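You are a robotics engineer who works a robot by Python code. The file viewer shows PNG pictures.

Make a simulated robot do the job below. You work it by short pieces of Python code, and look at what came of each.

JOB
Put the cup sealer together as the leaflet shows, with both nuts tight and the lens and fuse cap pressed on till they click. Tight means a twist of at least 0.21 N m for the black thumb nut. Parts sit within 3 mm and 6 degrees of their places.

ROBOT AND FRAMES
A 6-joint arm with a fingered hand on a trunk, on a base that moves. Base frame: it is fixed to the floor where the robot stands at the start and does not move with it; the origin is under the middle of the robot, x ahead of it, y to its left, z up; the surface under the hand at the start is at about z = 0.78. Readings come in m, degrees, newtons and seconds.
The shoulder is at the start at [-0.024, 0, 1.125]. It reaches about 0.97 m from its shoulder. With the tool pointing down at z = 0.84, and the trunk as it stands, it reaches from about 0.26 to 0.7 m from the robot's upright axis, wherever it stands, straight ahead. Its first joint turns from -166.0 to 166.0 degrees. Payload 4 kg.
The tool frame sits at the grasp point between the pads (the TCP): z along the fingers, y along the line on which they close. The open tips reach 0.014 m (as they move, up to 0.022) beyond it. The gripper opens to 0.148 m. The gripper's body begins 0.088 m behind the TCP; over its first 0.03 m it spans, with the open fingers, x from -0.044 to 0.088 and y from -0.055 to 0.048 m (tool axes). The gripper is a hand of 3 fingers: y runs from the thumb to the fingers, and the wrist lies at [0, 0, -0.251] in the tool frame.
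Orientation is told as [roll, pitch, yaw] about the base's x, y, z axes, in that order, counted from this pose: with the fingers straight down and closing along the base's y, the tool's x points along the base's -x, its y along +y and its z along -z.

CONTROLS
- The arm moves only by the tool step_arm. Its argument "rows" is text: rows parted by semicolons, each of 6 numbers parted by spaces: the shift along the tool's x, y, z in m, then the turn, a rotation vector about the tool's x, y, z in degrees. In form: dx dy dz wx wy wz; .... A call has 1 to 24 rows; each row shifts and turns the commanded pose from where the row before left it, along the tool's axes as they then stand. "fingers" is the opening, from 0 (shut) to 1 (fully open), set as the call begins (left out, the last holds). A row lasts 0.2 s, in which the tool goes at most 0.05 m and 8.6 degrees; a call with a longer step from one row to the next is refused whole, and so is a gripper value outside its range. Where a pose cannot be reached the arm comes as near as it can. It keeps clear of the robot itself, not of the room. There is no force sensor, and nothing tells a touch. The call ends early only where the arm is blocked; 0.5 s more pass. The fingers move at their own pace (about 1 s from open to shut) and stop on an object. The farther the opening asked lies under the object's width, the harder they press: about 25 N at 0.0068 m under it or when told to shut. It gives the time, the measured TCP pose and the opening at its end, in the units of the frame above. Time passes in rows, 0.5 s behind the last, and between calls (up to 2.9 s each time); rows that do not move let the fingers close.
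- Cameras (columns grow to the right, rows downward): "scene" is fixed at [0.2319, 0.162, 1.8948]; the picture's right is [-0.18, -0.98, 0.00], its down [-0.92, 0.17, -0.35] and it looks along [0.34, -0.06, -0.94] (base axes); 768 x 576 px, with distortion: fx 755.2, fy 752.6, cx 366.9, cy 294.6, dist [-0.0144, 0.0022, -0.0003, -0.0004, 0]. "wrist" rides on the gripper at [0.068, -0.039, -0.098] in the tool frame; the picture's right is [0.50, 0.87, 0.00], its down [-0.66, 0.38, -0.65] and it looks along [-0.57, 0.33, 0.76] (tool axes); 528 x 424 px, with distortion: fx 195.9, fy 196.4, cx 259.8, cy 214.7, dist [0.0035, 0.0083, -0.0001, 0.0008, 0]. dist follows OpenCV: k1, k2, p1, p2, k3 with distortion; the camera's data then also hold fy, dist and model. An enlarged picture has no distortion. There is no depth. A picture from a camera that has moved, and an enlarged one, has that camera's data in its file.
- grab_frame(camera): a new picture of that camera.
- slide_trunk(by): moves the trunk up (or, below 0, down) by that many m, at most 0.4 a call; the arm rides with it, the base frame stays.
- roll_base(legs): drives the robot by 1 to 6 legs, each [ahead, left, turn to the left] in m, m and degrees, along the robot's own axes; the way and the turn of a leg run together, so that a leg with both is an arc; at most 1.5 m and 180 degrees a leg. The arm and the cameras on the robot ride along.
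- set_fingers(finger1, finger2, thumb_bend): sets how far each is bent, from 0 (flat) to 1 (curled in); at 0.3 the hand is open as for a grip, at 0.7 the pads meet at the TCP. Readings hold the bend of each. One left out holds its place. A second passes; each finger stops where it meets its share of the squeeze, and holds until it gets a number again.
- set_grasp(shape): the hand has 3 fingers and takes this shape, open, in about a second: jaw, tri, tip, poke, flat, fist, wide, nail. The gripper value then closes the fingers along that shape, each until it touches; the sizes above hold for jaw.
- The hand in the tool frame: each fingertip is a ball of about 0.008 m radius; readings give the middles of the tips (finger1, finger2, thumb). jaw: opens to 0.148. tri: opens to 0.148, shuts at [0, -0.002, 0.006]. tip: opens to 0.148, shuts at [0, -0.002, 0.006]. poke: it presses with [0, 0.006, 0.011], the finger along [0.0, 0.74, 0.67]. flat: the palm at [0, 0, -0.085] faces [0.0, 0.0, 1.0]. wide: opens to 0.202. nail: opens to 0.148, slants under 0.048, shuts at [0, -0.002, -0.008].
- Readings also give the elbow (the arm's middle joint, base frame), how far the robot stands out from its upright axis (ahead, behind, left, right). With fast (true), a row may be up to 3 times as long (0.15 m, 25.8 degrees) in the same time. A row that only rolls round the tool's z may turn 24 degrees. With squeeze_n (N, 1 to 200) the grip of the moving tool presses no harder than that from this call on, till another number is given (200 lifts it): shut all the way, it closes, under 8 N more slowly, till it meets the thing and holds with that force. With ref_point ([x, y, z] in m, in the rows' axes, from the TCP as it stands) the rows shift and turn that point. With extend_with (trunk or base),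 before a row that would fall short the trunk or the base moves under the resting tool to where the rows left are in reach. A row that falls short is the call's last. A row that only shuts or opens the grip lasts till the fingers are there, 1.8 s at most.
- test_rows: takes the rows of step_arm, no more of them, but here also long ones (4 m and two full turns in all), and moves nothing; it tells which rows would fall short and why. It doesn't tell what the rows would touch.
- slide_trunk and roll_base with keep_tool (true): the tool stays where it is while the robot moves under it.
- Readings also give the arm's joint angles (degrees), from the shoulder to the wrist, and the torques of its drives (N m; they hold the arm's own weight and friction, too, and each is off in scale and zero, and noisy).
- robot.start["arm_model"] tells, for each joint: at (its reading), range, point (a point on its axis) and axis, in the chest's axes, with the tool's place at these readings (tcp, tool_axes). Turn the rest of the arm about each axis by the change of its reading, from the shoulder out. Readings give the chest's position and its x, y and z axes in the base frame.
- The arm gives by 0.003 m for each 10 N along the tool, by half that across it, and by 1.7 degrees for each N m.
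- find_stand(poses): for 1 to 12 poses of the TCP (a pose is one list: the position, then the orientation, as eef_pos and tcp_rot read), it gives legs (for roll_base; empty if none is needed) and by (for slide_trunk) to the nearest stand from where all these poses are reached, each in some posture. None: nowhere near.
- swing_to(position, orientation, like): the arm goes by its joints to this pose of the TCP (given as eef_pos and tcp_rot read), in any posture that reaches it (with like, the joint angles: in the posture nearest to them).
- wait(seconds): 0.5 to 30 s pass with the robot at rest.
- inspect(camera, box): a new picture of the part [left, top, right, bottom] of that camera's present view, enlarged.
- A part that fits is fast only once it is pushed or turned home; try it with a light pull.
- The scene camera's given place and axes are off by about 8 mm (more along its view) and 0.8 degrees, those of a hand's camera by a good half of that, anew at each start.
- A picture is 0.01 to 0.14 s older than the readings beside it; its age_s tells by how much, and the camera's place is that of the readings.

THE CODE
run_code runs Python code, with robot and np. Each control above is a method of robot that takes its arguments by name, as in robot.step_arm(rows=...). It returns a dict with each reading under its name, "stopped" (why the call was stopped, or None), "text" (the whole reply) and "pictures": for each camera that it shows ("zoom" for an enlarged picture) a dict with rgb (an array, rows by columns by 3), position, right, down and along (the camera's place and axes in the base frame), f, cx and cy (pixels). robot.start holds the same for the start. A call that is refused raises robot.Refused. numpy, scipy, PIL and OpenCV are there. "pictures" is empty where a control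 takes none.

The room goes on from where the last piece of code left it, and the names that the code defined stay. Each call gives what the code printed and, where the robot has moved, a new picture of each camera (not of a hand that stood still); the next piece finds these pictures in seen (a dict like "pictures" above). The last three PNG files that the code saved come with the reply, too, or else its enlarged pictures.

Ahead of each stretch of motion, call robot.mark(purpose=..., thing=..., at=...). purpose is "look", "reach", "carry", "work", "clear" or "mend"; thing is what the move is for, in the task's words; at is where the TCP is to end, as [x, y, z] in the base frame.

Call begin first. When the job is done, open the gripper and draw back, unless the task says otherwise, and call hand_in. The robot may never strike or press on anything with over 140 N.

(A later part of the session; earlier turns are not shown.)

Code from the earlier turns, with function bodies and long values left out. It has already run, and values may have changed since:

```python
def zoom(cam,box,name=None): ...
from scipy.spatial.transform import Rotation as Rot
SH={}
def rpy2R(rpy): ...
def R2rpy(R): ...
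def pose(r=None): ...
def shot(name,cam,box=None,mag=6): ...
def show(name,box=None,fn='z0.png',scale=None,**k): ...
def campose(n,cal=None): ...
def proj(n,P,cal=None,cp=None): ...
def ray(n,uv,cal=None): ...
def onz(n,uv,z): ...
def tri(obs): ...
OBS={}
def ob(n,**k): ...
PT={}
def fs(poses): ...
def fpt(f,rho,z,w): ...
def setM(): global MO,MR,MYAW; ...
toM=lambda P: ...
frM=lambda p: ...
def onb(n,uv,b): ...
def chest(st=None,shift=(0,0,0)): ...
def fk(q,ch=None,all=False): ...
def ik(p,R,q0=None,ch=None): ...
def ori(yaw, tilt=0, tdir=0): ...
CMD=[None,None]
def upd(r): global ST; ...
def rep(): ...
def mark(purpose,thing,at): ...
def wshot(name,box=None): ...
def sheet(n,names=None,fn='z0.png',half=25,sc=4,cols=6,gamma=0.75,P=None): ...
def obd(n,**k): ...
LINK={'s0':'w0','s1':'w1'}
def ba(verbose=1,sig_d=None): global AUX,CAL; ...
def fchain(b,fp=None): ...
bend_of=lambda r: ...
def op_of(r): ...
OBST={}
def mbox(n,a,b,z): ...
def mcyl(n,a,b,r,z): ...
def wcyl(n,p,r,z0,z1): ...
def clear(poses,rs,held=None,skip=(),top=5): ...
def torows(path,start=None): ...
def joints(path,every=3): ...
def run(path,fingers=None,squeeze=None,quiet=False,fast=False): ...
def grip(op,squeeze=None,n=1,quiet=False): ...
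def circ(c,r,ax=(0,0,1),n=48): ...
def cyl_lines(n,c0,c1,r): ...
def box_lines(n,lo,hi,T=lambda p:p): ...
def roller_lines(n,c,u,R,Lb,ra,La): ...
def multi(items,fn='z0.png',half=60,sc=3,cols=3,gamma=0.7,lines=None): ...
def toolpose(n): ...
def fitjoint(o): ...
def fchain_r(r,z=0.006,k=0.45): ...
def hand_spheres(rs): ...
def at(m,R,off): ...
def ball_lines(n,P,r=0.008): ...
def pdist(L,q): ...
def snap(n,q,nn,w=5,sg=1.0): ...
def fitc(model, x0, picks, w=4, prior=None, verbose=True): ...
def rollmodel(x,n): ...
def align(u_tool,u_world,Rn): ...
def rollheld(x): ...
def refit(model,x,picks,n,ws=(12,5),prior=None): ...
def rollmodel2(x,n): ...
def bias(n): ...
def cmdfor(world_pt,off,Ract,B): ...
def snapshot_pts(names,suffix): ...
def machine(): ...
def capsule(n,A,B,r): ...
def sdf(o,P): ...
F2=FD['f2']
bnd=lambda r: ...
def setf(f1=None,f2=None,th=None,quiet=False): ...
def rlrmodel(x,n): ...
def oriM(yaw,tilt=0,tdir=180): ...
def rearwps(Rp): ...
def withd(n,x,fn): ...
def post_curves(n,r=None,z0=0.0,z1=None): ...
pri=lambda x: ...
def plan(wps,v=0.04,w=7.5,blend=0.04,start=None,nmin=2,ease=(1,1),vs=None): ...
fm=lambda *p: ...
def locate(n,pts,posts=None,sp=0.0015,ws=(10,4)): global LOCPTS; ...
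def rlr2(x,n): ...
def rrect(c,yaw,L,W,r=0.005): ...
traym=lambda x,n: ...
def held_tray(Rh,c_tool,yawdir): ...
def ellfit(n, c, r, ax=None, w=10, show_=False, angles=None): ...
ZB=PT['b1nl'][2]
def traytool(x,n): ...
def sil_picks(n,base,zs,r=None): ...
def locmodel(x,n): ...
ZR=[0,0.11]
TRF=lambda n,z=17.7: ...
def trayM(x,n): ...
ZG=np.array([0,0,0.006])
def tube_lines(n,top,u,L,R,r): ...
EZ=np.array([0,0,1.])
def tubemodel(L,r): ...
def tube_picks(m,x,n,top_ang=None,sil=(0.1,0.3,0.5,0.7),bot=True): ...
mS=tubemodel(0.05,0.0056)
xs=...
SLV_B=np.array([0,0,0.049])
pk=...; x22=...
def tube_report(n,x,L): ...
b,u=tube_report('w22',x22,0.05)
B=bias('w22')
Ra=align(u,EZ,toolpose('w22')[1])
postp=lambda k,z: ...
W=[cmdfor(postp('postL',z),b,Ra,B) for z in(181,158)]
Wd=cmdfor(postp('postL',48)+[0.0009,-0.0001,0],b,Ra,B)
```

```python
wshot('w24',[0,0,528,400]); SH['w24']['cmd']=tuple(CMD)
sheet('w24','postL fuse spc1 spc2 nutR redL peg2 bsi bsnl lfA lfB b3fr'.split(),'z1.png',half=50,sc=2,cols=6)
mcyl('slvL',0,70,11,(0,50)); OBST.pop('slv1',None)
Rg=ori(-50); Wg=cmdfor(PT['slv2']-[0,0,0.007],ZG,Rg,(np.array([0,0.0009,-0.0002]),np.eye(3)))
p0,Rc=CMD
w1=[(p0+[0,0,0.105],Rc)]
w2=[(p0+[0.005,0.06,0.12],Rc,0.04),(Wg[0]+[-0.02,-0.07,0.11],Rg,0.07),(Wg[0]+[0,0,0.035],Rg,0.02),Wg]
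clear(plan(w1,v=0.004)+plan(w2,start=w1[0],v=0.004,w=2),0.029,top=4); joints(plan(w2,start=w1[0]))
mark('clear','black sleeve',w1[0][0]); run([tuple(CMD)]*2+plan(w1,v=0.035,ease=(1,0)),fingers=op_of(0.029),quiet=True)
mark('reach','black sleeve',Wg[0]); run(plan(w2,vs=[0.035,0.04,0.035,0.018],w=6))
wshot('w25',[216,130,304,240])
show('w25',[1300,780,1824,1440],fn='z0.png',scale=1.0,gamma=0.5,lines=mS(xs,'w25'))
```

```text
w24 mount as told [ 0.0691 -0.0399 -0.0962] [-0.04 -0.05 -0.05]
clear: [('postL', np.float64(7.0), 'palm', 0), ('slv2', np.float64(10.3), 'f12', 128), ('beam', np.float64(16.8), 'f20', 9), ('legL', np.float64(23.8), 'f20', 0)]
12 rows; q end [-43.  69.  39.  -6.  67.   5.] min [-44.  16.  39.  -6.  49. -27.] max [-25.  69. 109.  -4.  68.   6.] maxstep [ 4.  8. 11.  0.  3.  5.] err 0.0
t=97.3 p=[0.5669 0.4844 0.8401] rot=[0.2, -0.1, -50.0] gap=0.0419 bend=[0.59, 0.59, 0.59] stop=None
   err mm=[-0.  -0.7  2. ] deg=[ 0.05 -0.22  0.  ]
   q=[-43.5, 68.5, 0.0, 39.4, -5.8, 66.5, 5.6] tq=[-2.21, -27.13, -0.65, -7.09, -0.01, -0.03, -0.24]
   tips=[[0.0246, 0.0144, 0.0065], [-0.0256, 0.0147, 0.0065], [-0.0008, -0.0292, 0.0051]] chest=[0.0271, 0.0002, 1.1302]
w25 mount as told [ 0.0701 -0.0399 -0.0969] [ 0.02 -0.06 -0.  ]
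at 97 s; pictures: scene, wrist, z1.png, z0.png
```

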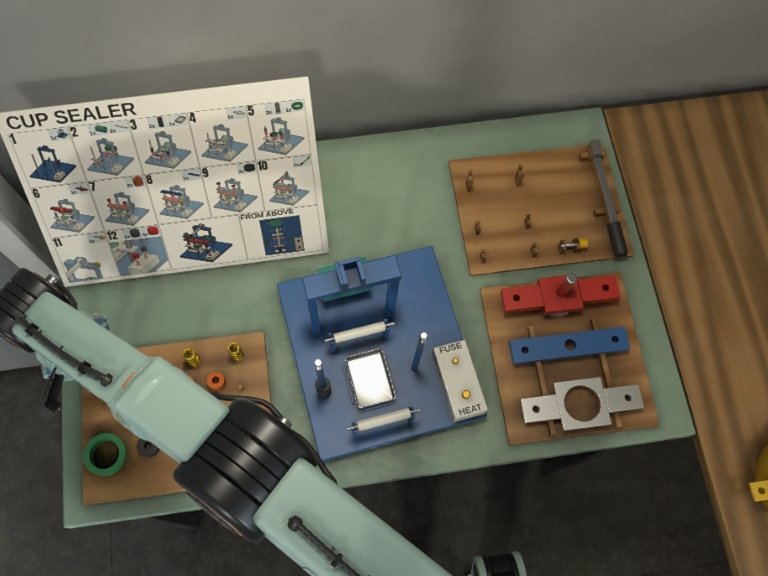

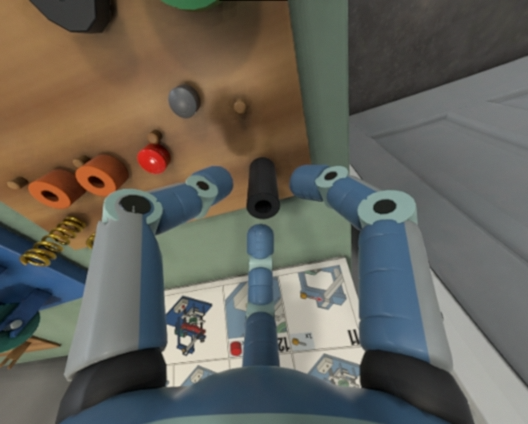

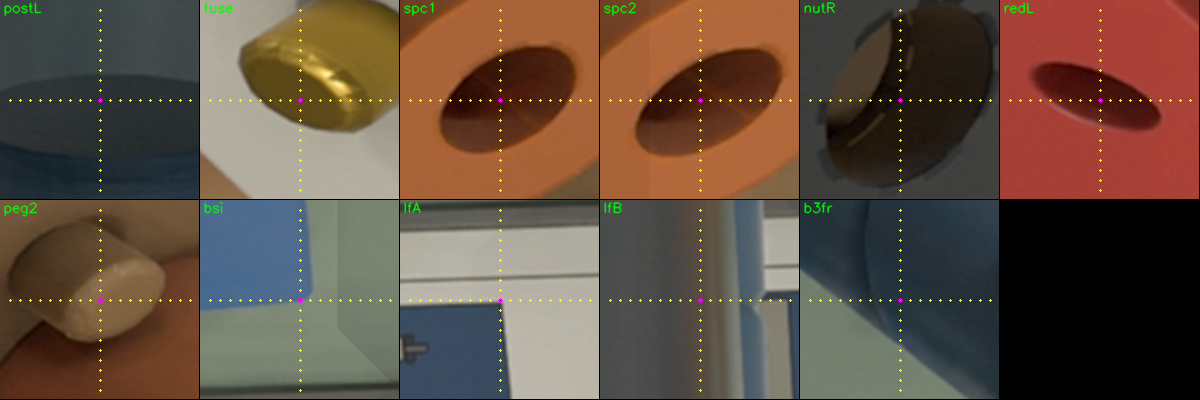

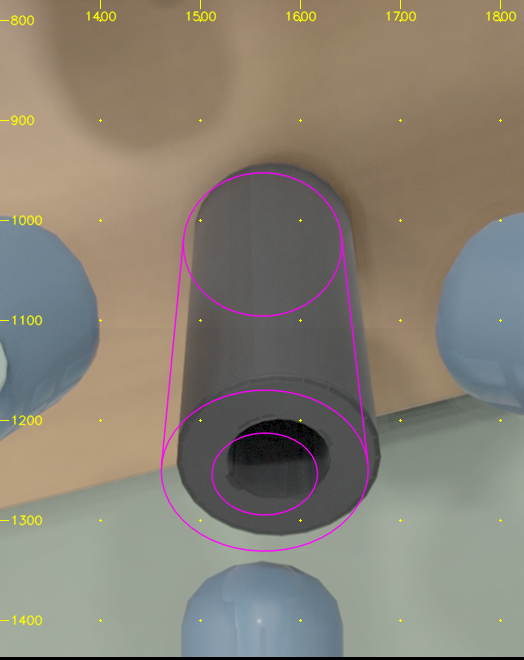

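```python
obd('w24',postL=(3,8),fuse=(-1,-3),spc1=(4,-0.3),spc2=(4,1.2),nutR=(4.5,-2.5),redL=(-2.5,-1.5),peg2=(9,0),lfA=(1.5,1))
x=xs+[0.0015,0.0,0.001,0,0,0]
x25,pk=refit(mS,x,tube_picks(mS,x,'w25',lambda c:True),'w25',ws=(14,6,3),prior=lambda x:np.r_[x[3:5]/0.004,(x[5]-0.01098)/0.00003])
d=CMD[1]@(x25[:3]-[0,0,-0.001]); print(d*1e3); assert np.linalg.norm(d)<0.004
run(plan([(CMD[0]+d,CMD[1])],v=0.003),quiet=True)
grip(0,squeeze=10)
ba(); machine()
Rp=oriM(-30); BR=(np.array([-0.0012,0.0005,0.0003]),np.eye(3))
Wp=cmdfor(PT['postR']+[0,0,0.008],SLV_B,Rp,BR)
p0=CMD[0]; Rg=CMD[1]
wps=[(p0+[0,0,0.02],Rg,0.006),(p0+[-0.03,-0.04,0.12],Rg,0.06),(Wp[0]+[0.0,0.22,0.015],oriM(-42),0.06),(Wp[0]+[-0.004,0.05,0.012],Rp,0.03),Wp]
path=plan(wps,vs=[0.01,0.035,0.04,0.04,0.025]); joints(path)
heldS=np.array([[0,0,z,0.011] for z in(0.01,0.02,0.03,0.04)])
clear(plan(wps,v=0.004,w=2),0.016,heldS,top=3,skip=['slv2'])
mark('carry','black sleeve',Wp[0]-[0,0,0.135])
run(path)
wshot('w26',[20,40,440,280]); SH['w26']['cmd']=tuple(CMD)
locate('w26',[],posts=[[70,90,110,130,145],[60,90,120,135,145]],ws=(10,4))
x26,pk=refit(mS,xs,tube_picks(mS,xs,'w26',lambda c:abs(c)>0.45,sil=(0.05,0.15)),'w26',ws=(12,4),prior=lambda x:np.r_[x[3:5]/0.03,(x[5]-0.01098)/0.00003,(x[2]+0.001)/0.001])
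tube_report('w26',x26,0.05)
show('w26',[1380,800,1750,1380],fn='z1.png',scale=1.4,gamma=0.45,lines=mS(x26,'w26')+post_curves('w26'),pts={i:p[2] for i,p in enumerate(pk)})
show('w26',[120,240,2640,1680],fn='z0.png',scale=0.45,gamma=0.6,lines=post_curves('w26'))
```

```text
fit [ 0.91  1.04  1.34 -1.11  3.01 10.98] sd [0.19 0.12 0.28 1.76 1.56 0.03] 
  res [ 0.8  0.   2.2 -0.2 -0.3 -0.5 -0.4  0.  -0.6  0.3 -0.9  0.2 -0.4  0.2 -1.1  0.2  2.   0.2  2.8 -0.4 -0.1 -0.  -0.   0.  -0.2  0.  -0.2  0.   0.   0.   0.2
 -0.  -0.1 -0.3 -0.3 -0.6 -0.4 -0.2  0.3  0.6  0.3 -0.3  0.8 -0.1]
[ 0.2108  1.3608 -2.3442]
t=99.5 p=[0.5671 0.4865 0.8371] rot=[0.2, -0.1, -50.0] gap=0.0165 bend=[0.66, 0.65, 0.66] stop=None
   err mm=[-0.1  0.   1.3] deg=[ 0.05 -0.22  0.  ]
   q=[-43.7, 68.9, 0.0, 38.9, -5.8, 66.6, 5.7] tq=[-2.11, -26.97, -0.34, -7.29, -0.08, -0.11, -0.22]
   tips=[[0.0143, 0.0079, 0.0057], [-0.0151, 0.0081, 0.0063], [-0.0002, -0.0149, 0.0067]] chest=[0.0273, 0.0004, 1.1302]
scene [-3.  -0.9 12.1] [-0.45  0.82 -0.14] sd [1.3 1.4 1.8] [0.07 0.07 0.06]
wrist [ 67.8 -40.5 -97.7] [-0.06  0.14 -0.16] sd [0.3 0.2 1.8] [0.06 0.06 0.06]
aux [ 0.078  -0.0169  0.0665 -0.048   0.0086  0.0088] hand res 1.3
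w0 [-0.4 -1.   0.4] [ 0.07 -0.02  0.03]
w1 [ 0.  -0.2 -0.3] [ 0.06 -0.01  0.05]
w13 [-0.1 -0.2  0.3] [ 0.03  0.03 -0.05]
w15 [ 0.7  0.1 -0.6] [0.02 0.   0.03]
w2 [0.1 0.2 0.1] [0.03 0.02 0.01]
w22 [ 0.9 -0.1 -0.4] [-0.   -0.03  0.04]
w24 [ 0.2 -0.2 -0.3] [-0.04  0.02  0.03]
w3 [-0.5  0.8  0.5] [-0.01 -0.   -0.02]
w4 [-0.3  0.6  0.5] [ 0.08 -0.03 -0.06]
w6 [-0.5 -0.  -0.5] [-0.09  0.1  -0.13]
MO [0.4824 0.0991 0.8001] 4.699115238078762 postR sd [0.4 0.5 1.8] span 0.1399251629328488 board 0.7853698572525419
peg2 [0.5109 0.3564 0.7966] {'s0': [0.6, -0.7], 'w13': [1.3, 2.7], 'w15': [-1.5, -0.5], 'w22': [-0.4, -0.1], 'w24': [-1.7, 0.2]}
19 rows; q end [ -4.   9. 113.  -1.  50. -60.] min [-44.   9.  38.  -6.  50. -60.] max [ -4.  69. 113.  -1.  68.   6.] maxstep [5. 6. 8. 1. 2. 8.] err 0.0
clear: [('table', np.float64(1.2), 'held', 0), ('postR', np.float64(5.8), 'held', 143), ('postL', np.float64(19.9), 'held', 107)]
t=103.7 p=[0.4874 0.0274 1.032 ] rot=[0.1, 0.0, -25.4] gap=0.0166 bend=[0.66, 0.65, 0.66] stop=None
   err mm=[-1.9 -1.5 -0.4] deg=[ 0.09 -0.04 -0.1 ]
   q=[-3.7, 8.6, 0.0, 113.6, -0.5, 50.1, -60.5] tq=[-0.07, -13.87, -0.56, -6.01, -0.12, -0.11, -0.19]
   tips=[[0.0145, 0.0077, 0.0052], [-0.0151, 0.0081, 0.0063], [-0.0005, -0.014, 0.005]] chest=[0.0272, 0.0002, 1.1302]
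w26 mount as told [ 0.0685 -0.0404 -0.0974] [-0.05 -0.01  0.11]
fit [-0.37 -0.48  0.   -0.12 -0.06  0.35  4.93] sd [0.4  0.2  1.5  1.58 1.69 2.42 0.03] 
  res [-0.4  0.2 -0.3 -0.   0.9 -0.  -0.3  0.  -0.5  0.5 -0.   0.  -0.   0.   0.2 -0.  -0.1 -0.   0.2 -0.3 -0.2 -0.3  0.  -0.  -0.   0.1 -0.3]
bias vs cmd [-2.29 -1.99 -0.39] [ 0.08 -0.05 -0.08]
fit [ -0.74   1.14   0.16  22.24 -18.7   10.97] sd [0.28 0.19 0.4  2.76 2.67 0.03] 
  res [ 0.2 -1.4 -0.  -1.   3.3 -0.4 -2.3 -0.4 -2.1  0.1  4.5 -0.1  3.6 -0.2 -1.9 -0.2 -2.   2.6 -0.5  3.4 -3.9  1.4 -4.4  1.6 -2.1  1.4 -0.4 -3.1 -1.   0.7 -0.6
 -0.3  1.2]
bottom M [  1.4  -71.41 181.79] axis [-1.69 -0.37] tool [-1.85  2.07 50.14]
at 104 s; pictures: scene, wrist, z1.png, z0.png
```

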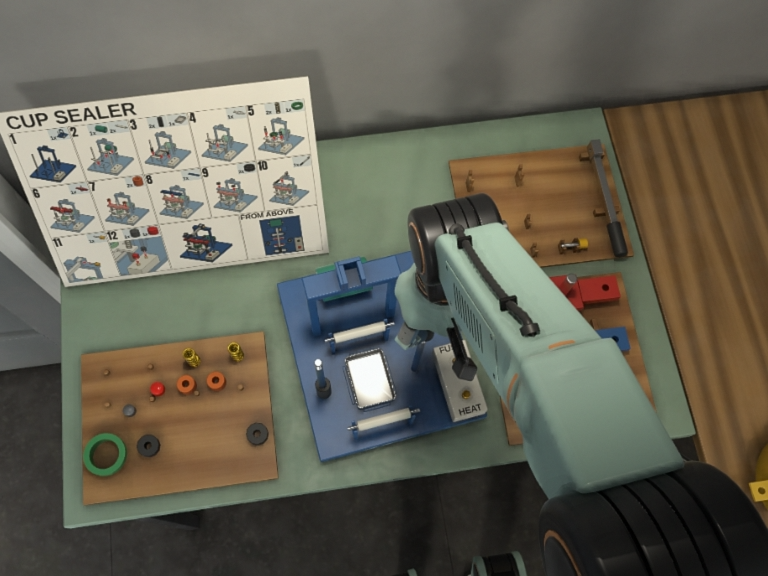

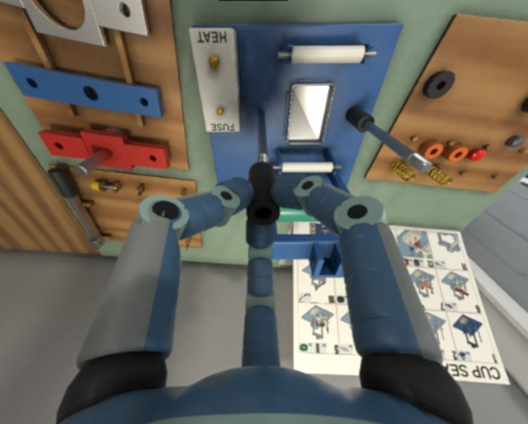

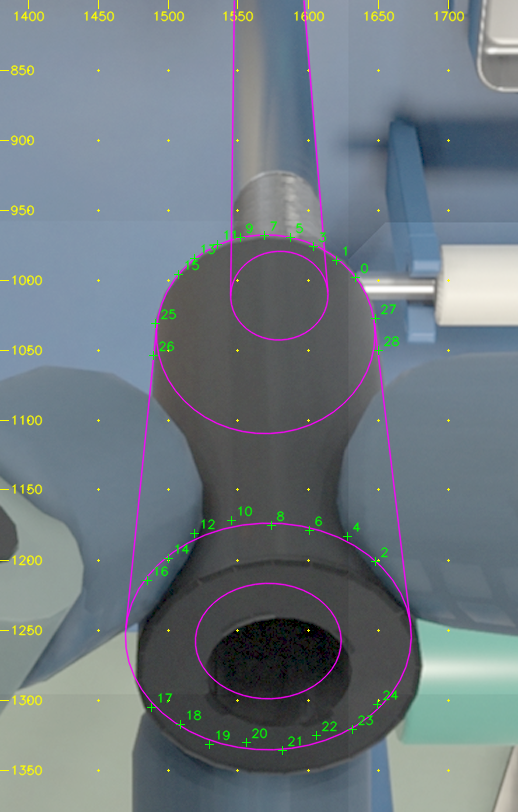

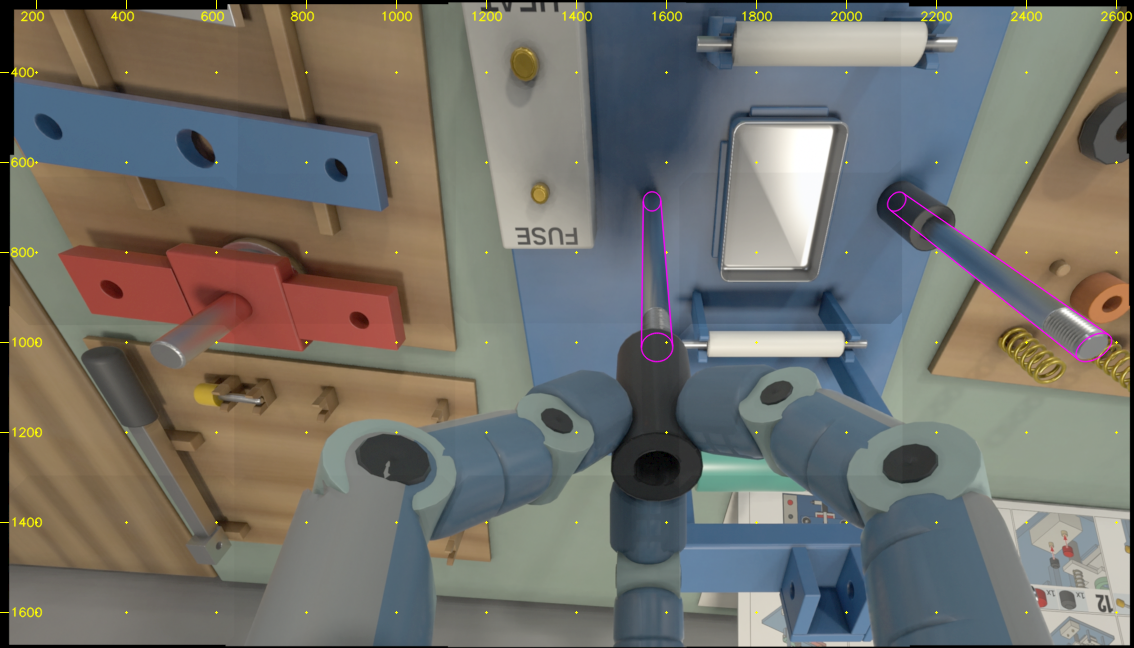

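```python
pk=[('w26',1,q) for q in[(1580,1200),(1530,1211),(1630,1210),(1478,1272),(1681,1276),(1580,1353),(1520,1338),(1640,1338)]]+[('w26',0,q) for q in[(1570,968),(1535,975),(1604,975),(1507,996),(1634,997)]]
M=mS(x26,'w26'); l,r_=(2,3) if M[2][0,0]<M[3][0,0] else (3,2)
pk+=[('w26',l,(1491,1031)),('w26',l,(1490,1053)),('w26',r_,(1648,1027)),('w26',r_,(1650,1048))]
priS=lambda x:np.r_[x[3:5]/0.03,(x[5]-0.01098)/0.00003,(x[2]+0.001)/0.0015]
x=fitc(mS,x26,pk,w=3,prior=priS)
x26,pk=refit(mS,x,tube_picks(mS,x,'w26',lambda c:True,sil=(0.05,0.15)),'w26',ws=(3,3),prior=priS)
b,u=tube_report('w26',x26,0.05)
show('w26',[1380,800,1750,1380],fn='z1.png',scale=1.4,gamma=0.45,lines=mS(x26,'w26')+post_curves('w26'),pts={i:p[2] for i,p in enumerate(pk)})
```

```text
fit [ -2.01   2.73  -1.27 -17.53  20.85  10.98] sd [0.32 0.19 0.42 3.9  2.72 0.03] 
  res [ 0.8  0.4 -3.  -0.4  0.9 -0.3  1.5 -0.1 -0.2 -0.7 -0.7 -0.  -0.9 -4.1 -0.2 -2.1 -0.2 -0.6  0.7 -0.1 -0.2]
fit [ -2.13   2.82  -1.02 -14.33  19.78  10.99] sd [0.22 0.14 0.3  2.22 1.83 0.03] 
  res [ 0.6  0.7  2.7 -1.1  0.3 -0.9 -3.6 -0.1 -3.6  0.1 -0.1 -0.6 -0.3  0.5 -0.2  0.4  0.7  0.4  2.8  2.5 -0.5 -0.2 -0.6 -1.4  1.5 -1.  -0.5 -0.8 -0.8  0.2  0.7
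  0.7  0.   0.  -1.1 -0.  -0.5  0.7  0.4 -0. ]
fit [ -1.86   2.72  -1.26 -10.23  19.08  10.99] sd [0.21 0.14 0.29 2.12 1.85 0.03] 
  res [-0.1 -0.1  1.9 -0.9  1.8 -0.7 -0.3 -0.2 -1.   0.3 -1.1 -0.7 -1.2  0.5 -1.   0.5  0.5  0.2  2.8  2.6 -0.2  0.1 -0.1 -1.2  1.8 -0.8 -0.4 -0.7 -0.8  0.2  0.5
  0.4 -0.2 -0.2 -1.   0.1 -0.3  0.6  0.4 -0.2]
bottom M [  0.81 -71.43 183.2 ] axis [1.   0.57] tool [-1.35  1.77 48.73]
at 104 s; pictures: z1.png
```

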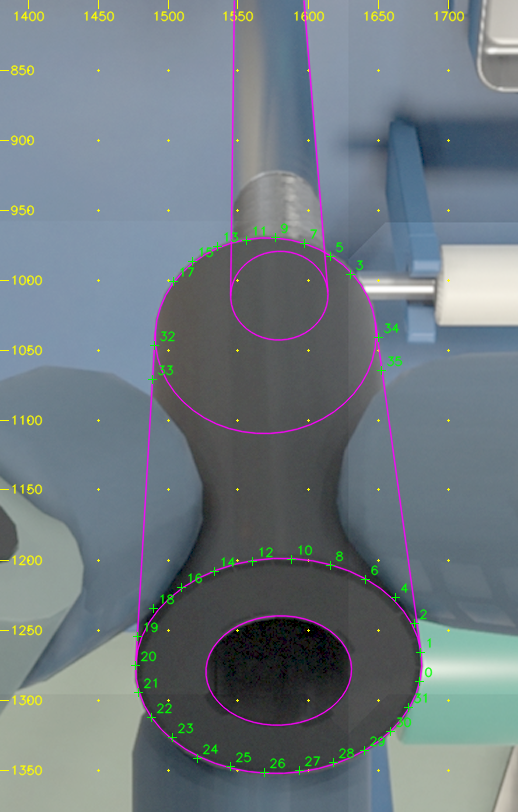

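```python
for n in('w22','w24'):
    tp,tR=toolpose(n); c=SH[n]['cmd']; print(n,'bias',((tp-c[0])*1e3).round(2),'reading',((SH[n]['tp']-c[0])*1e3).round(2),'post in tool',(tR.T@(np.r_[PT['postL'][:2],tp[2]]-tp)*1e3).round(2))
x24,pk=refit(mS,x22,tube_picks(mS,x22,'w24',lambda c:c<0.6,sil=(0.05,0.15)),'w24',ws=(4,3),prior=priS)
tube_report('w24',x24,0.05); tp,tR=toolpose('w24'); print('top M',toM(tp+tR@x24[:3])*1e3, toM(PT['postL'])*1e3)
tube_report('w22',x22,0.05)
```

```text
w22 bias [-1.07  0.5   0.24] reading [-1.97  0.58  0.65] post in tool [-0.23 -0.04  0.  ]
w24 bias [-1.43  0.16  0.39] reading [-1.61  0.4   0.67] post in tool [ 0.13 -0.71  0.  ]
fit [-0.84 -0.31 -0.8   9.16  0.17 10.98] sd [0.23 0.14 0.35 2.06 1.74 0.03] 
  res [-0.7  0.7 -0.   0.6 -0.1  2.  -0.1 -0.5 -0.2 -0.2 -0.3  0.4 -0.4  0.5  0.5 -3.1  0.6 -0.   0.2 -1.9  0.9  1.   0.7  0.5 -0.7 -0.7 -0.6 -0.6 -0.3 -0.5 -0.4
  0.3  0.   0.   0.1]
bottom M [ 0.97 69.28 47.04] axis [0.05 0.42] tool [-1.3  -0.32 49.2 ]
top M [ 1.0092 69.6464 97.0386] [ -0.      69.9626 175.6679]
bottom M [  0.27  69.64 184.98] axis [-0.38 -0.08] tool [-0.45 -0.13 48.34]
at 104 s; pictures: none, as the robot has not moved
```

```python
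b,u=tube_report('w26',x26,0.05); B=bias('w26'); Ra=align(u,EZ,toolpose('w26')[1])
W=[cmdfor(postp('postR',z)+[0.0004,0,0],b,Ra,B) for z in(180.5,158)]
run(plan([(*W[0],0.001),W[1]],v=0.004,w=0.6))
wshot('w27',[216,130,304,240])
show('w27',[1300,780,1824,1440],fn='z1.png',scale=1.1,gamma=0.45,lines=mS(x26,'w27'))
```

```text
bottom M [  0.81 -71.43 183.2 ] axis [1.   0.57] tool [-1.35  1.77 48.73]
t=105.7 p=[0.4868 0.0306 1.0074] rot=[1.2, -0.8, -25.4] gap=0.0168 bend=[0.66, 0.65, 0.66] stop=None
   err mm=[-1.2  0.9  0.3] deg=[ 0.09 -0.28 -0.09]
   q=[-3.7, 10.1, 0.0, 116.3, 0.3, 44.7, -61.1] tq=[0.45, -14.22, -0.21, -5.81, 0.04, -0.14, -0.23]
   tips=[[0.0145, 0.0077, 0.0052], [-0.0151, 0.0081, 0.0063], [-0.0005, -0.014, 0.005]] chest=[0.0273, 0.0003, 1.1302]
w27 mount as told [ 0.0694 -0.0402 -0.0972] [-0.03  0.11  0.05]
at 106 s; pictures: scene, wrist, z1.png
```

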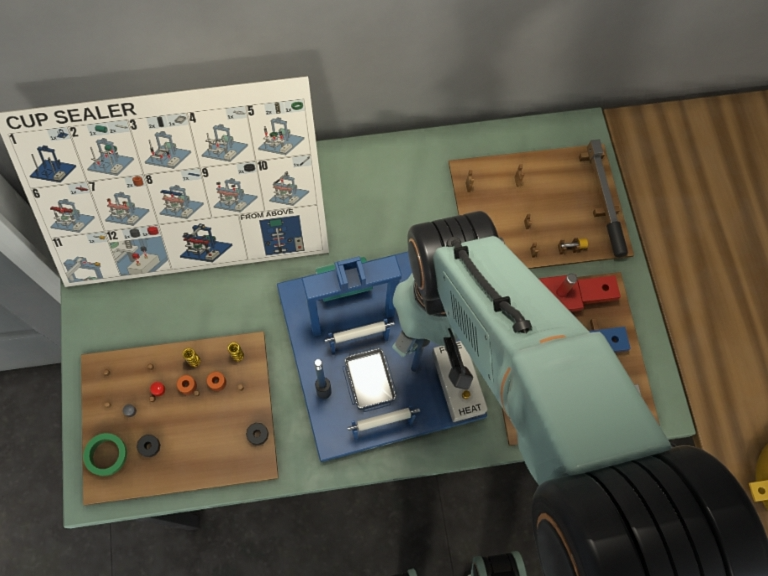

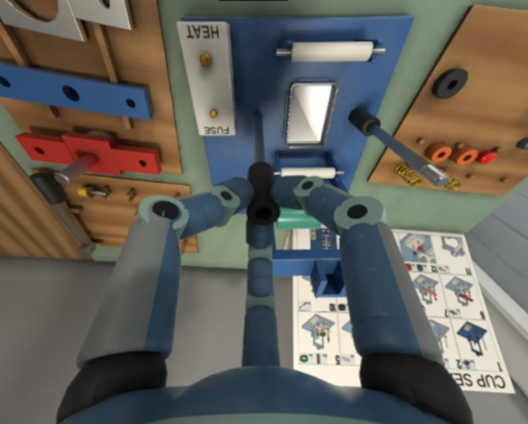

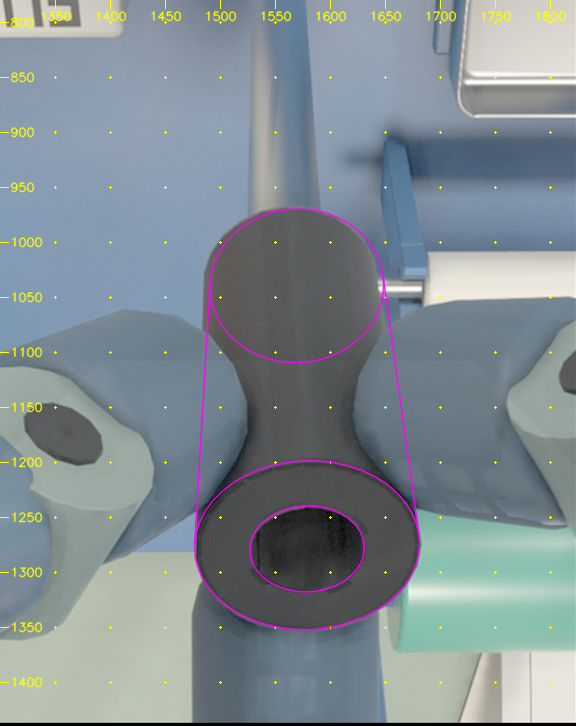

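```python
Wd=(np.r_[CMD[0][:2]+[0,-0.0009],CMD[0][2]-0.110],CMD[1])
mark('carry','black sleeve',Wd[0])
run(plan([(CMD[0]+[0,-0.0009,-0.012],CMD[1],0.003),Wd],v=0.02))
def drop(n,P,uv):
    return fitc(lambda x,nn:[proj(nn,P-[0,0,x[0]])[None]],[0.007],[(n,0,uv)],w=0,verbose=False)[0]
print('plate thickness',drop('w13',PT['pl1'],np.array(OBS['pl1']['w13'])+[46,-18]),drop('w22',PT['pc1'],np.array(OBS['pc1']['w22'])+[28,-6]))
PC=(PT['plL']+PT['plR'])/2; u=PT['plL']-PT['plR']; PYAW=-np.degrees(np.arctan2(u[0],u[1])); PRz=Rot.from_euler('z',PYAW,degrees=True).as_matrix()
print(PC,PYAW,np.linalg.norm(u),PC[2]-ZB)
toP=lambda P:((np.asarray(P)-PC)@PRz*1e3).round(1)
for a in 'pl1 pl2 pl3 pc1 pc2 pc3 pc4 barL barC barR redL redR plun'.split(): print(a,toP(PT[a]))
print('rails',[toP(onz('s0',uv,PC[2]-0.007)) for uv in[(3300,2620),(3336,2615),(3702,2570),(3736,2563),(3174,1957),(3200,1955),(3555,1913),(3582,1911)]])
```

```text
t=107.6 p=[0.487  0.0288 0.8964] rot=[1.2, -0.7, -25.5] gap=0.0169 bend=[0.66, 0.65, 0.66] stop=None
   err mm=[-1.  -0.  -0.7] deg=[ 0.13 -0.19 -0.19]
   q=[-3.4, 22.8, 0.0, 120.1, 0.5, 28.3, -61.6] tq=[-0.81, -16.33, -0.36, -4.74, 0.01, -0.45, -0.19]
   tips=[[0.0133, 0.0079, 0.0051], [-0.0151, 0.0081, 0.0063], [-0.0005, -0.014, 0.005]] chest=[0.0271, 0.0003, 1.1302]
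plate thickness 0.007750932388887075 0.007683891089570032
[ 0.3908 -0.2046  0.8062] -3.2279450464534047 0.14016273822748576 0.020686977111368576
pl1 [17.6 89.6 -0. ]
pl2 [-17.7  89.8  -0. ]
pl3 [-17.5 -89.    0. ]
pc1 [35.6 35.7  0. ]
pc2 [ 35.6 -35.6  -0.1]
pc3 [-35.7  35.8   0. ]
pc4 [-35.9 -35.3  -0. ]
barL [90.1 69.9  4. ]
barC [90.1  0.   3.9]
barR [ 89.9 -70.    3.9]
redL [169.9  69.9  16.1]
redR [169.9 -70.1  16. ]
plun [169.7  -0.1  79. ]
rails [array([-40.6,  56.6,  -7. ]), array([-40.5,  47.6,  -7. ]), array([-40.8, -43.9,  -7. ]), array([-40.1, -52.7,  -7. ]), array([129.6,  53.8,  -7. ]), array([129.3,  47.1,  -7. ]), array([129.3, -46.2,  -7. ]), array([129. , -53.2,  -7. ])]
at 108 s; pictures: scene, wrist
```

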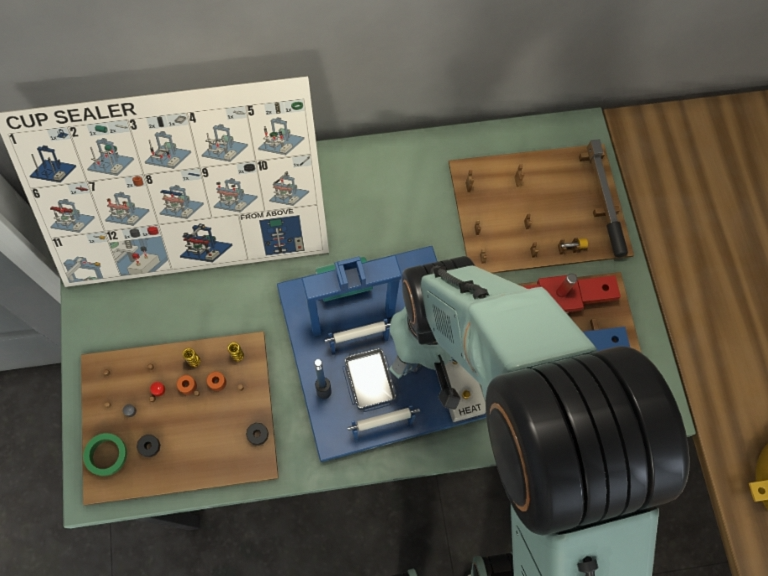

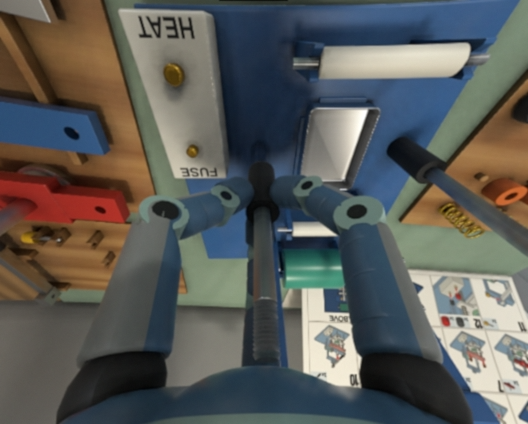

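```python
mcyl('slvR',0,-70,11,(0,50)); OBST.pop('slv2',None)
PL_T=F2*0.0287+[0,0,0.005]    # plate's mid-plane centre in the tool frame
Rg=ori(-30+PYAW); BP=(np.array([-0.001,0.0003,0.0]),np.eye(3))
Wg=cmdfor(PC-[0,0,0.004],PL_T,Rg,BP)
p0,Rc=CMD
w1=[(p0+[0,0,0.105],Rc)]
w2=[(p0+[-0.03,-0.07,0.115],ori(-27),0.04),(Wg[0]+[0.01,0.02,0.11],Rg,0.07),(Wg[0]+[0,0,0.035],Rg,0.02),Wg]
clear(plan(w2,start=w1[0],v=0.004,w=2),0.079,top=4); joints(plan(w2,start=w1[0]))
mark('clear','black sleeve',w1[0][0]); run([tuple(CMD)]*2+plan(w1,v=0.035,ease=(1,0)),fingers=op_of(0.029),quiet=True)
mark('reach','grey plate',Wg[0]); run(plan(w2,vs=[0.03,0.04,0.03,0.015],w=6),fingers=op_of(0.079),squeeze=200)
wshot('w28',[110,120,420,300]); SH['w28']['cmd']=tuple(CMD)
def platemodel(x,n):
    tp,tR=toolpose(n); c=tp+tR@x[:3]; R=tR@PR0@Rot.from_rotvec(x[3:6]).as_matrix(); T=lambda p:proj(n,c+np.asarray(p)/1e3@R.T); h=4
    sq=[[-35.7,-35.7,h],[-35.7,35.7,h],[35.7,35.7,h],[35.7,-35.7,h],[-35.7,-35.7,h]]
    return [T(circ([0,70,h],5.75)),T(circ([0,-70,h],5.75)),T(circ([0,0,h],28)),T(sq),T([[-17.7,-89.7,h],[-17.7,89.7,h],[17.7,89.7,h],[17.7,-89.7,h],[-17.7,-89.7,h]])]+[T([p]) for p in sq[:4]]+[T([[0,70,h]]),T([[0,-70,h]])]
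PR0=Rg.T@PRz; xp=np.r_[PL_T,0,0,0]
show('w28',[660,720,2520,1800],fn='z0.png',scale=0.62,gamma=0.7,lines=platemodel(xp,'w28')[:5])
```

```text
clear: [('beam', np.float64(6.5), 'f22', 0), ('table', np.float64(7.9), 'f12', 94), ('legR', np.float64(20.0), 'f22', 0), ('clevis', np.float64(44.9), 'f22', 0)]
11 rows; q end [  33.   33.  130.   22.   11. -111.] min [  -1.    7.  117.    0.   11. -111.] max [ 33.  33. 131.  22.  45. -63.] maxstep [5. 6. 3. 4. 6. 6.] err 0.0
t=113.2 p=[ 0.3613 -0.2032  0.8071] rot=[0.1, -0.1, -33.3] gap=0.142 bend=[0.32, 0.32, 0.32] stop=None
   err mm=[-1.8  0.1 -0.1] deg=[ 0.03 -0.14 -0.07]
   q=[33.2, 33.0, 0.0, 130.4, 22.8, 10.9, -112.0] tq=[1.42, -16.96, -0.49, -1.92, -0.02, -0.19, -0.26]
   tips=[[0.0675, 0.0392, 0.0056], [-0.0681, 0.0393, 0.0056], [-0.0001, -0.0787, 0.0059]] chest=[0.0272, 0.0004, 1.1302]
w28 mount as told [ 0.0693 -0.0397 -0.097 ] [-0.07  0.01  0.16]
at 113 s; pictures: scene, wrist, z0.png
```

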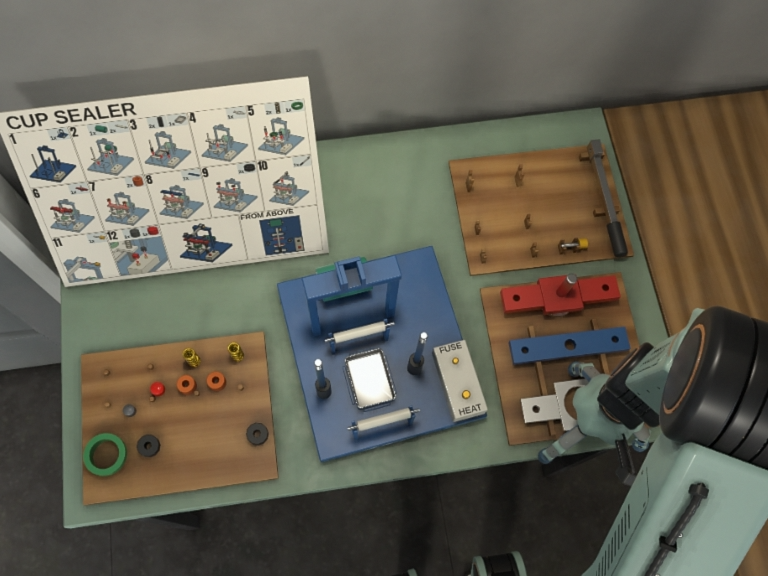

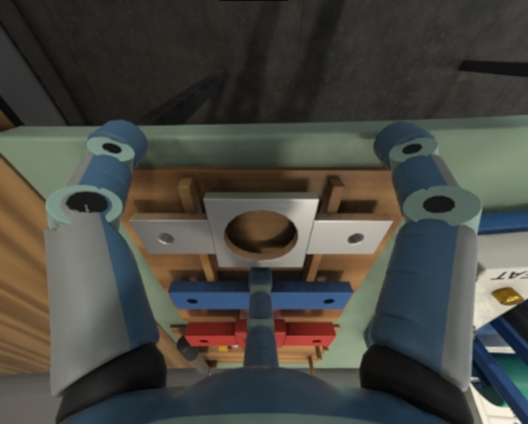

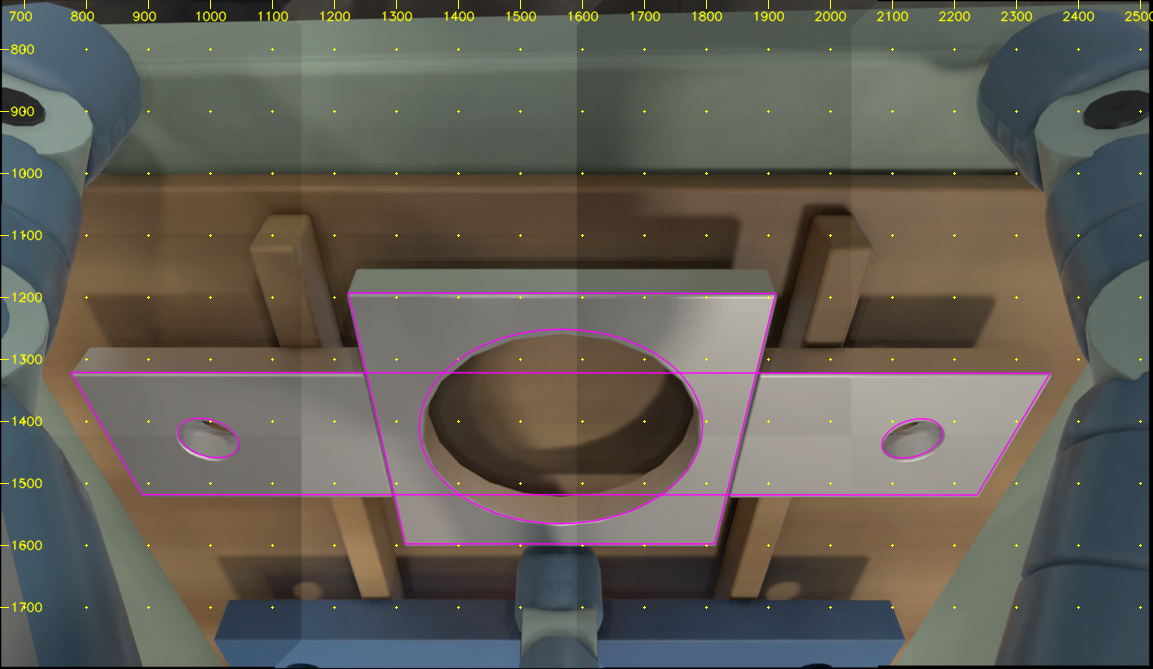

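```python
grip(op_of(0.0272))
```

```text
t=116.1 p=[ 0.3612 -0.203   0.8068] rot=[0.0, -0.1, -33.3] gap=0.0585 bend=[0.7, 0.36, 0.6] stop=None
   err mm=[-1.9  0.3 -0.4] deg=[-0.06 -0.08 -0.07]
   q=[33.2, 33.0, 0.0, 130.4, 22.7, 10.9, -111.9] tq=[1.91, -16.98, -0.41, -2.86, 0.0, -0.06, -0.25]
   tips=[[0.0132, 0.0012, 0.0005], [-0.0608, 0.0362, 0.0059], [-0.0002, -0.0195, 0.0027]] chest=[0.0273, 0.0003, 1.1302]
at 116 s; pictures: scene, wrist
```

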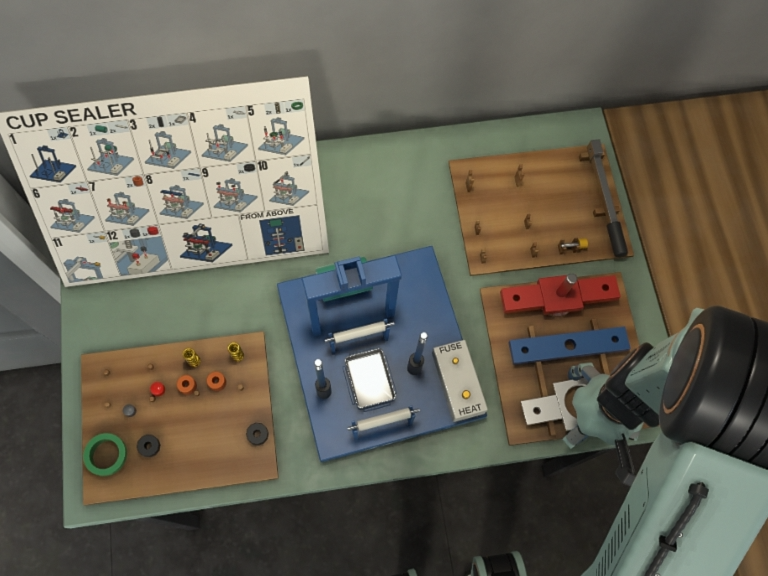

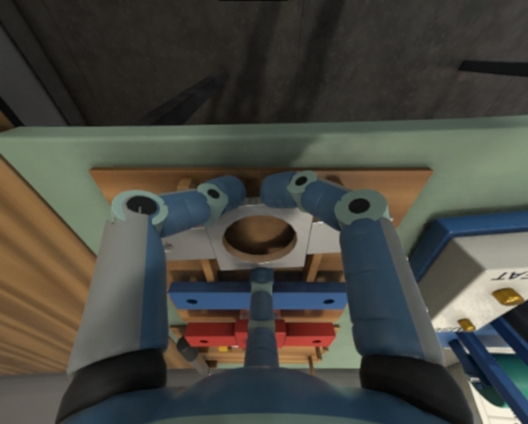

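```python
wshot('w29',[130,140,400,290]); shot('s29','scene',[505,360,633,456]); LINK['s29']='w29'
show('w29',[780,840,2400,1740],fn='z0.png',scale=0.7,gamma=0.7,lines=platemodel(xp,'w29')[:5])
show('s29',[3050,2180,3780,2730],fn='z1.png',scale=1.3,gamma=0.7,lines=platemodel(xp,'s29')[:5])
```

```text
w29 mount as told [ 0.0692 -0.0399 -0.097 ] [-0.15  0.05  0.18]
at 116 s; pictures: z0.png, z1.png
```

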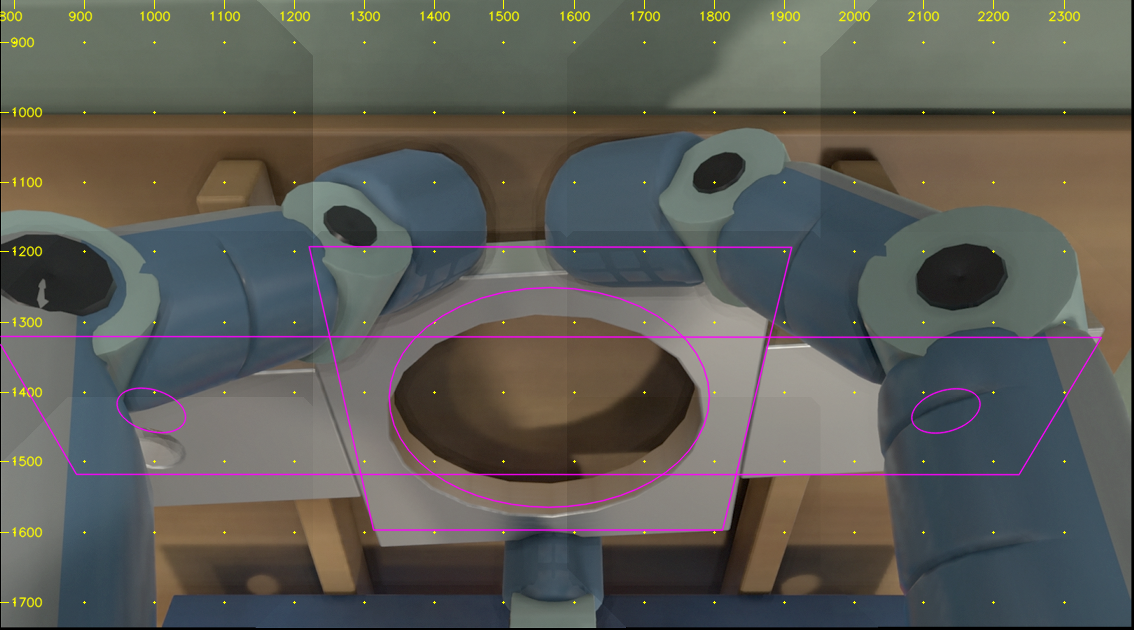

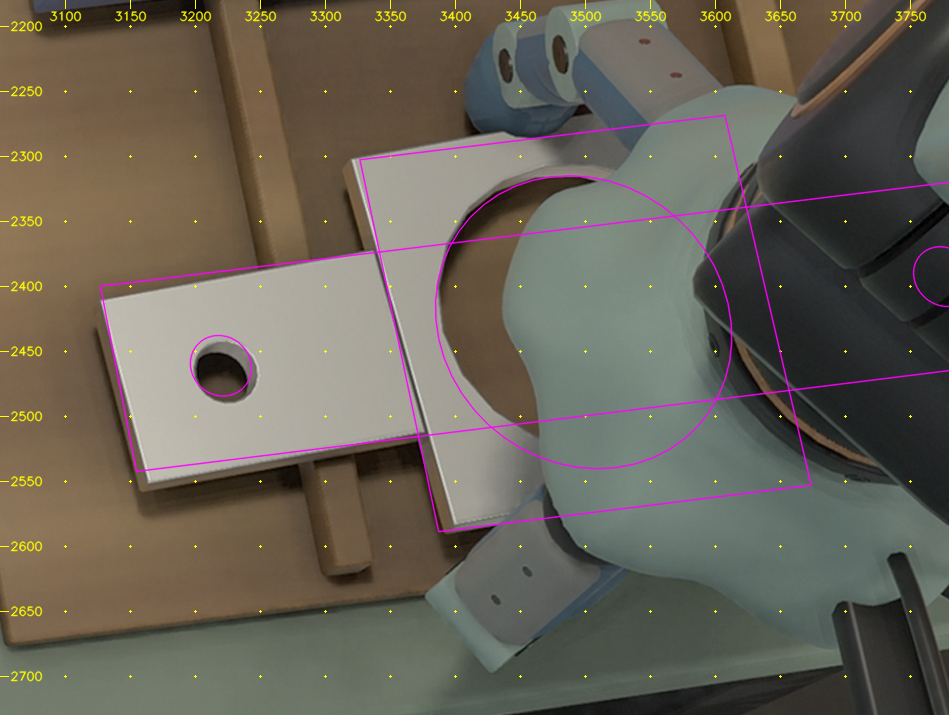

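```python
mark('mend','grey plate',CMD[0])
setf(bnd(0.040),bnd(0.077),bnd(0.040))
run([tuple(CMD)],squeeze=16,quiet=True)
setf(bnd(0.028),0.6,bnd(0.028))
wshot('w30',[130,140,400,290]); shot('s30','scene',[505,360,633,456]); LINK['s30']='w30'
show('w30',[780,840,2400,1740],fn='z0.png',scale=0.7,gamma=0.7,lines=platemodel(xp,'w30')[:5])
show('s30',[3050,2180,3780,2730],fn='z1.png',scale=1.3,gamma=0.7,lines=platemodel(xp,'s30')[:5])
```

```text
t=117.4 p=[ 0.3612 -0.203   0.8073] rot=[0.1, -0.1, -33.3] gap=0.0528 bend=[0.54, 0.32, 0.52] stop=None
   err mm=[-1.9  0.3  0.1] deg=[ 0.03 -0.14 -0.07]
   q=[33.2, 32.9, 0.0, 130.5, 22.9, 10.9, -112.0] tq=[1.64, -16.53, -0.45, -2.26, -0.05, -0.08, -0.25]
   tips=[[0.0338, 0.0193, 0.003], [-0.0682, 0.0387, 0.0055], [-0.0009, -0.0402, 0.005]] chest=[0.0272, 0.0004, 1.1302]
t=119.1 p=[ 0.3613 -0.2032  0.8073] rot=[0.1, -0.1, -33.3] gap=0.0305 bend=[0.6, 0.36, 0.61] stop=None
   err mm=[-1.8  0.1  0.1] deg=[ 0.03 -0.14 -0.07]
   q=[33.2, 32.9, 0.0, 130.4, 22.7, 10.9, -111.9] tq=[1.12, -16.4, -0.56, -2.71, -0.09, -0.08, -0.17]
   tips=[[0.0235, 0.0137, 0.0067], [-0.06, 0.0372, 0.0079], [-0.0001, -0.0255, 0.0069]] chest=[0.0272, 0.0004, 1.1302]
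w30 mount as told [ 0.0694 -0.0397 -0.097 ] [-0.06  0.02  0.2 ]
at 119 s; pictures: scene, wrist, z0.png, z1.png
```

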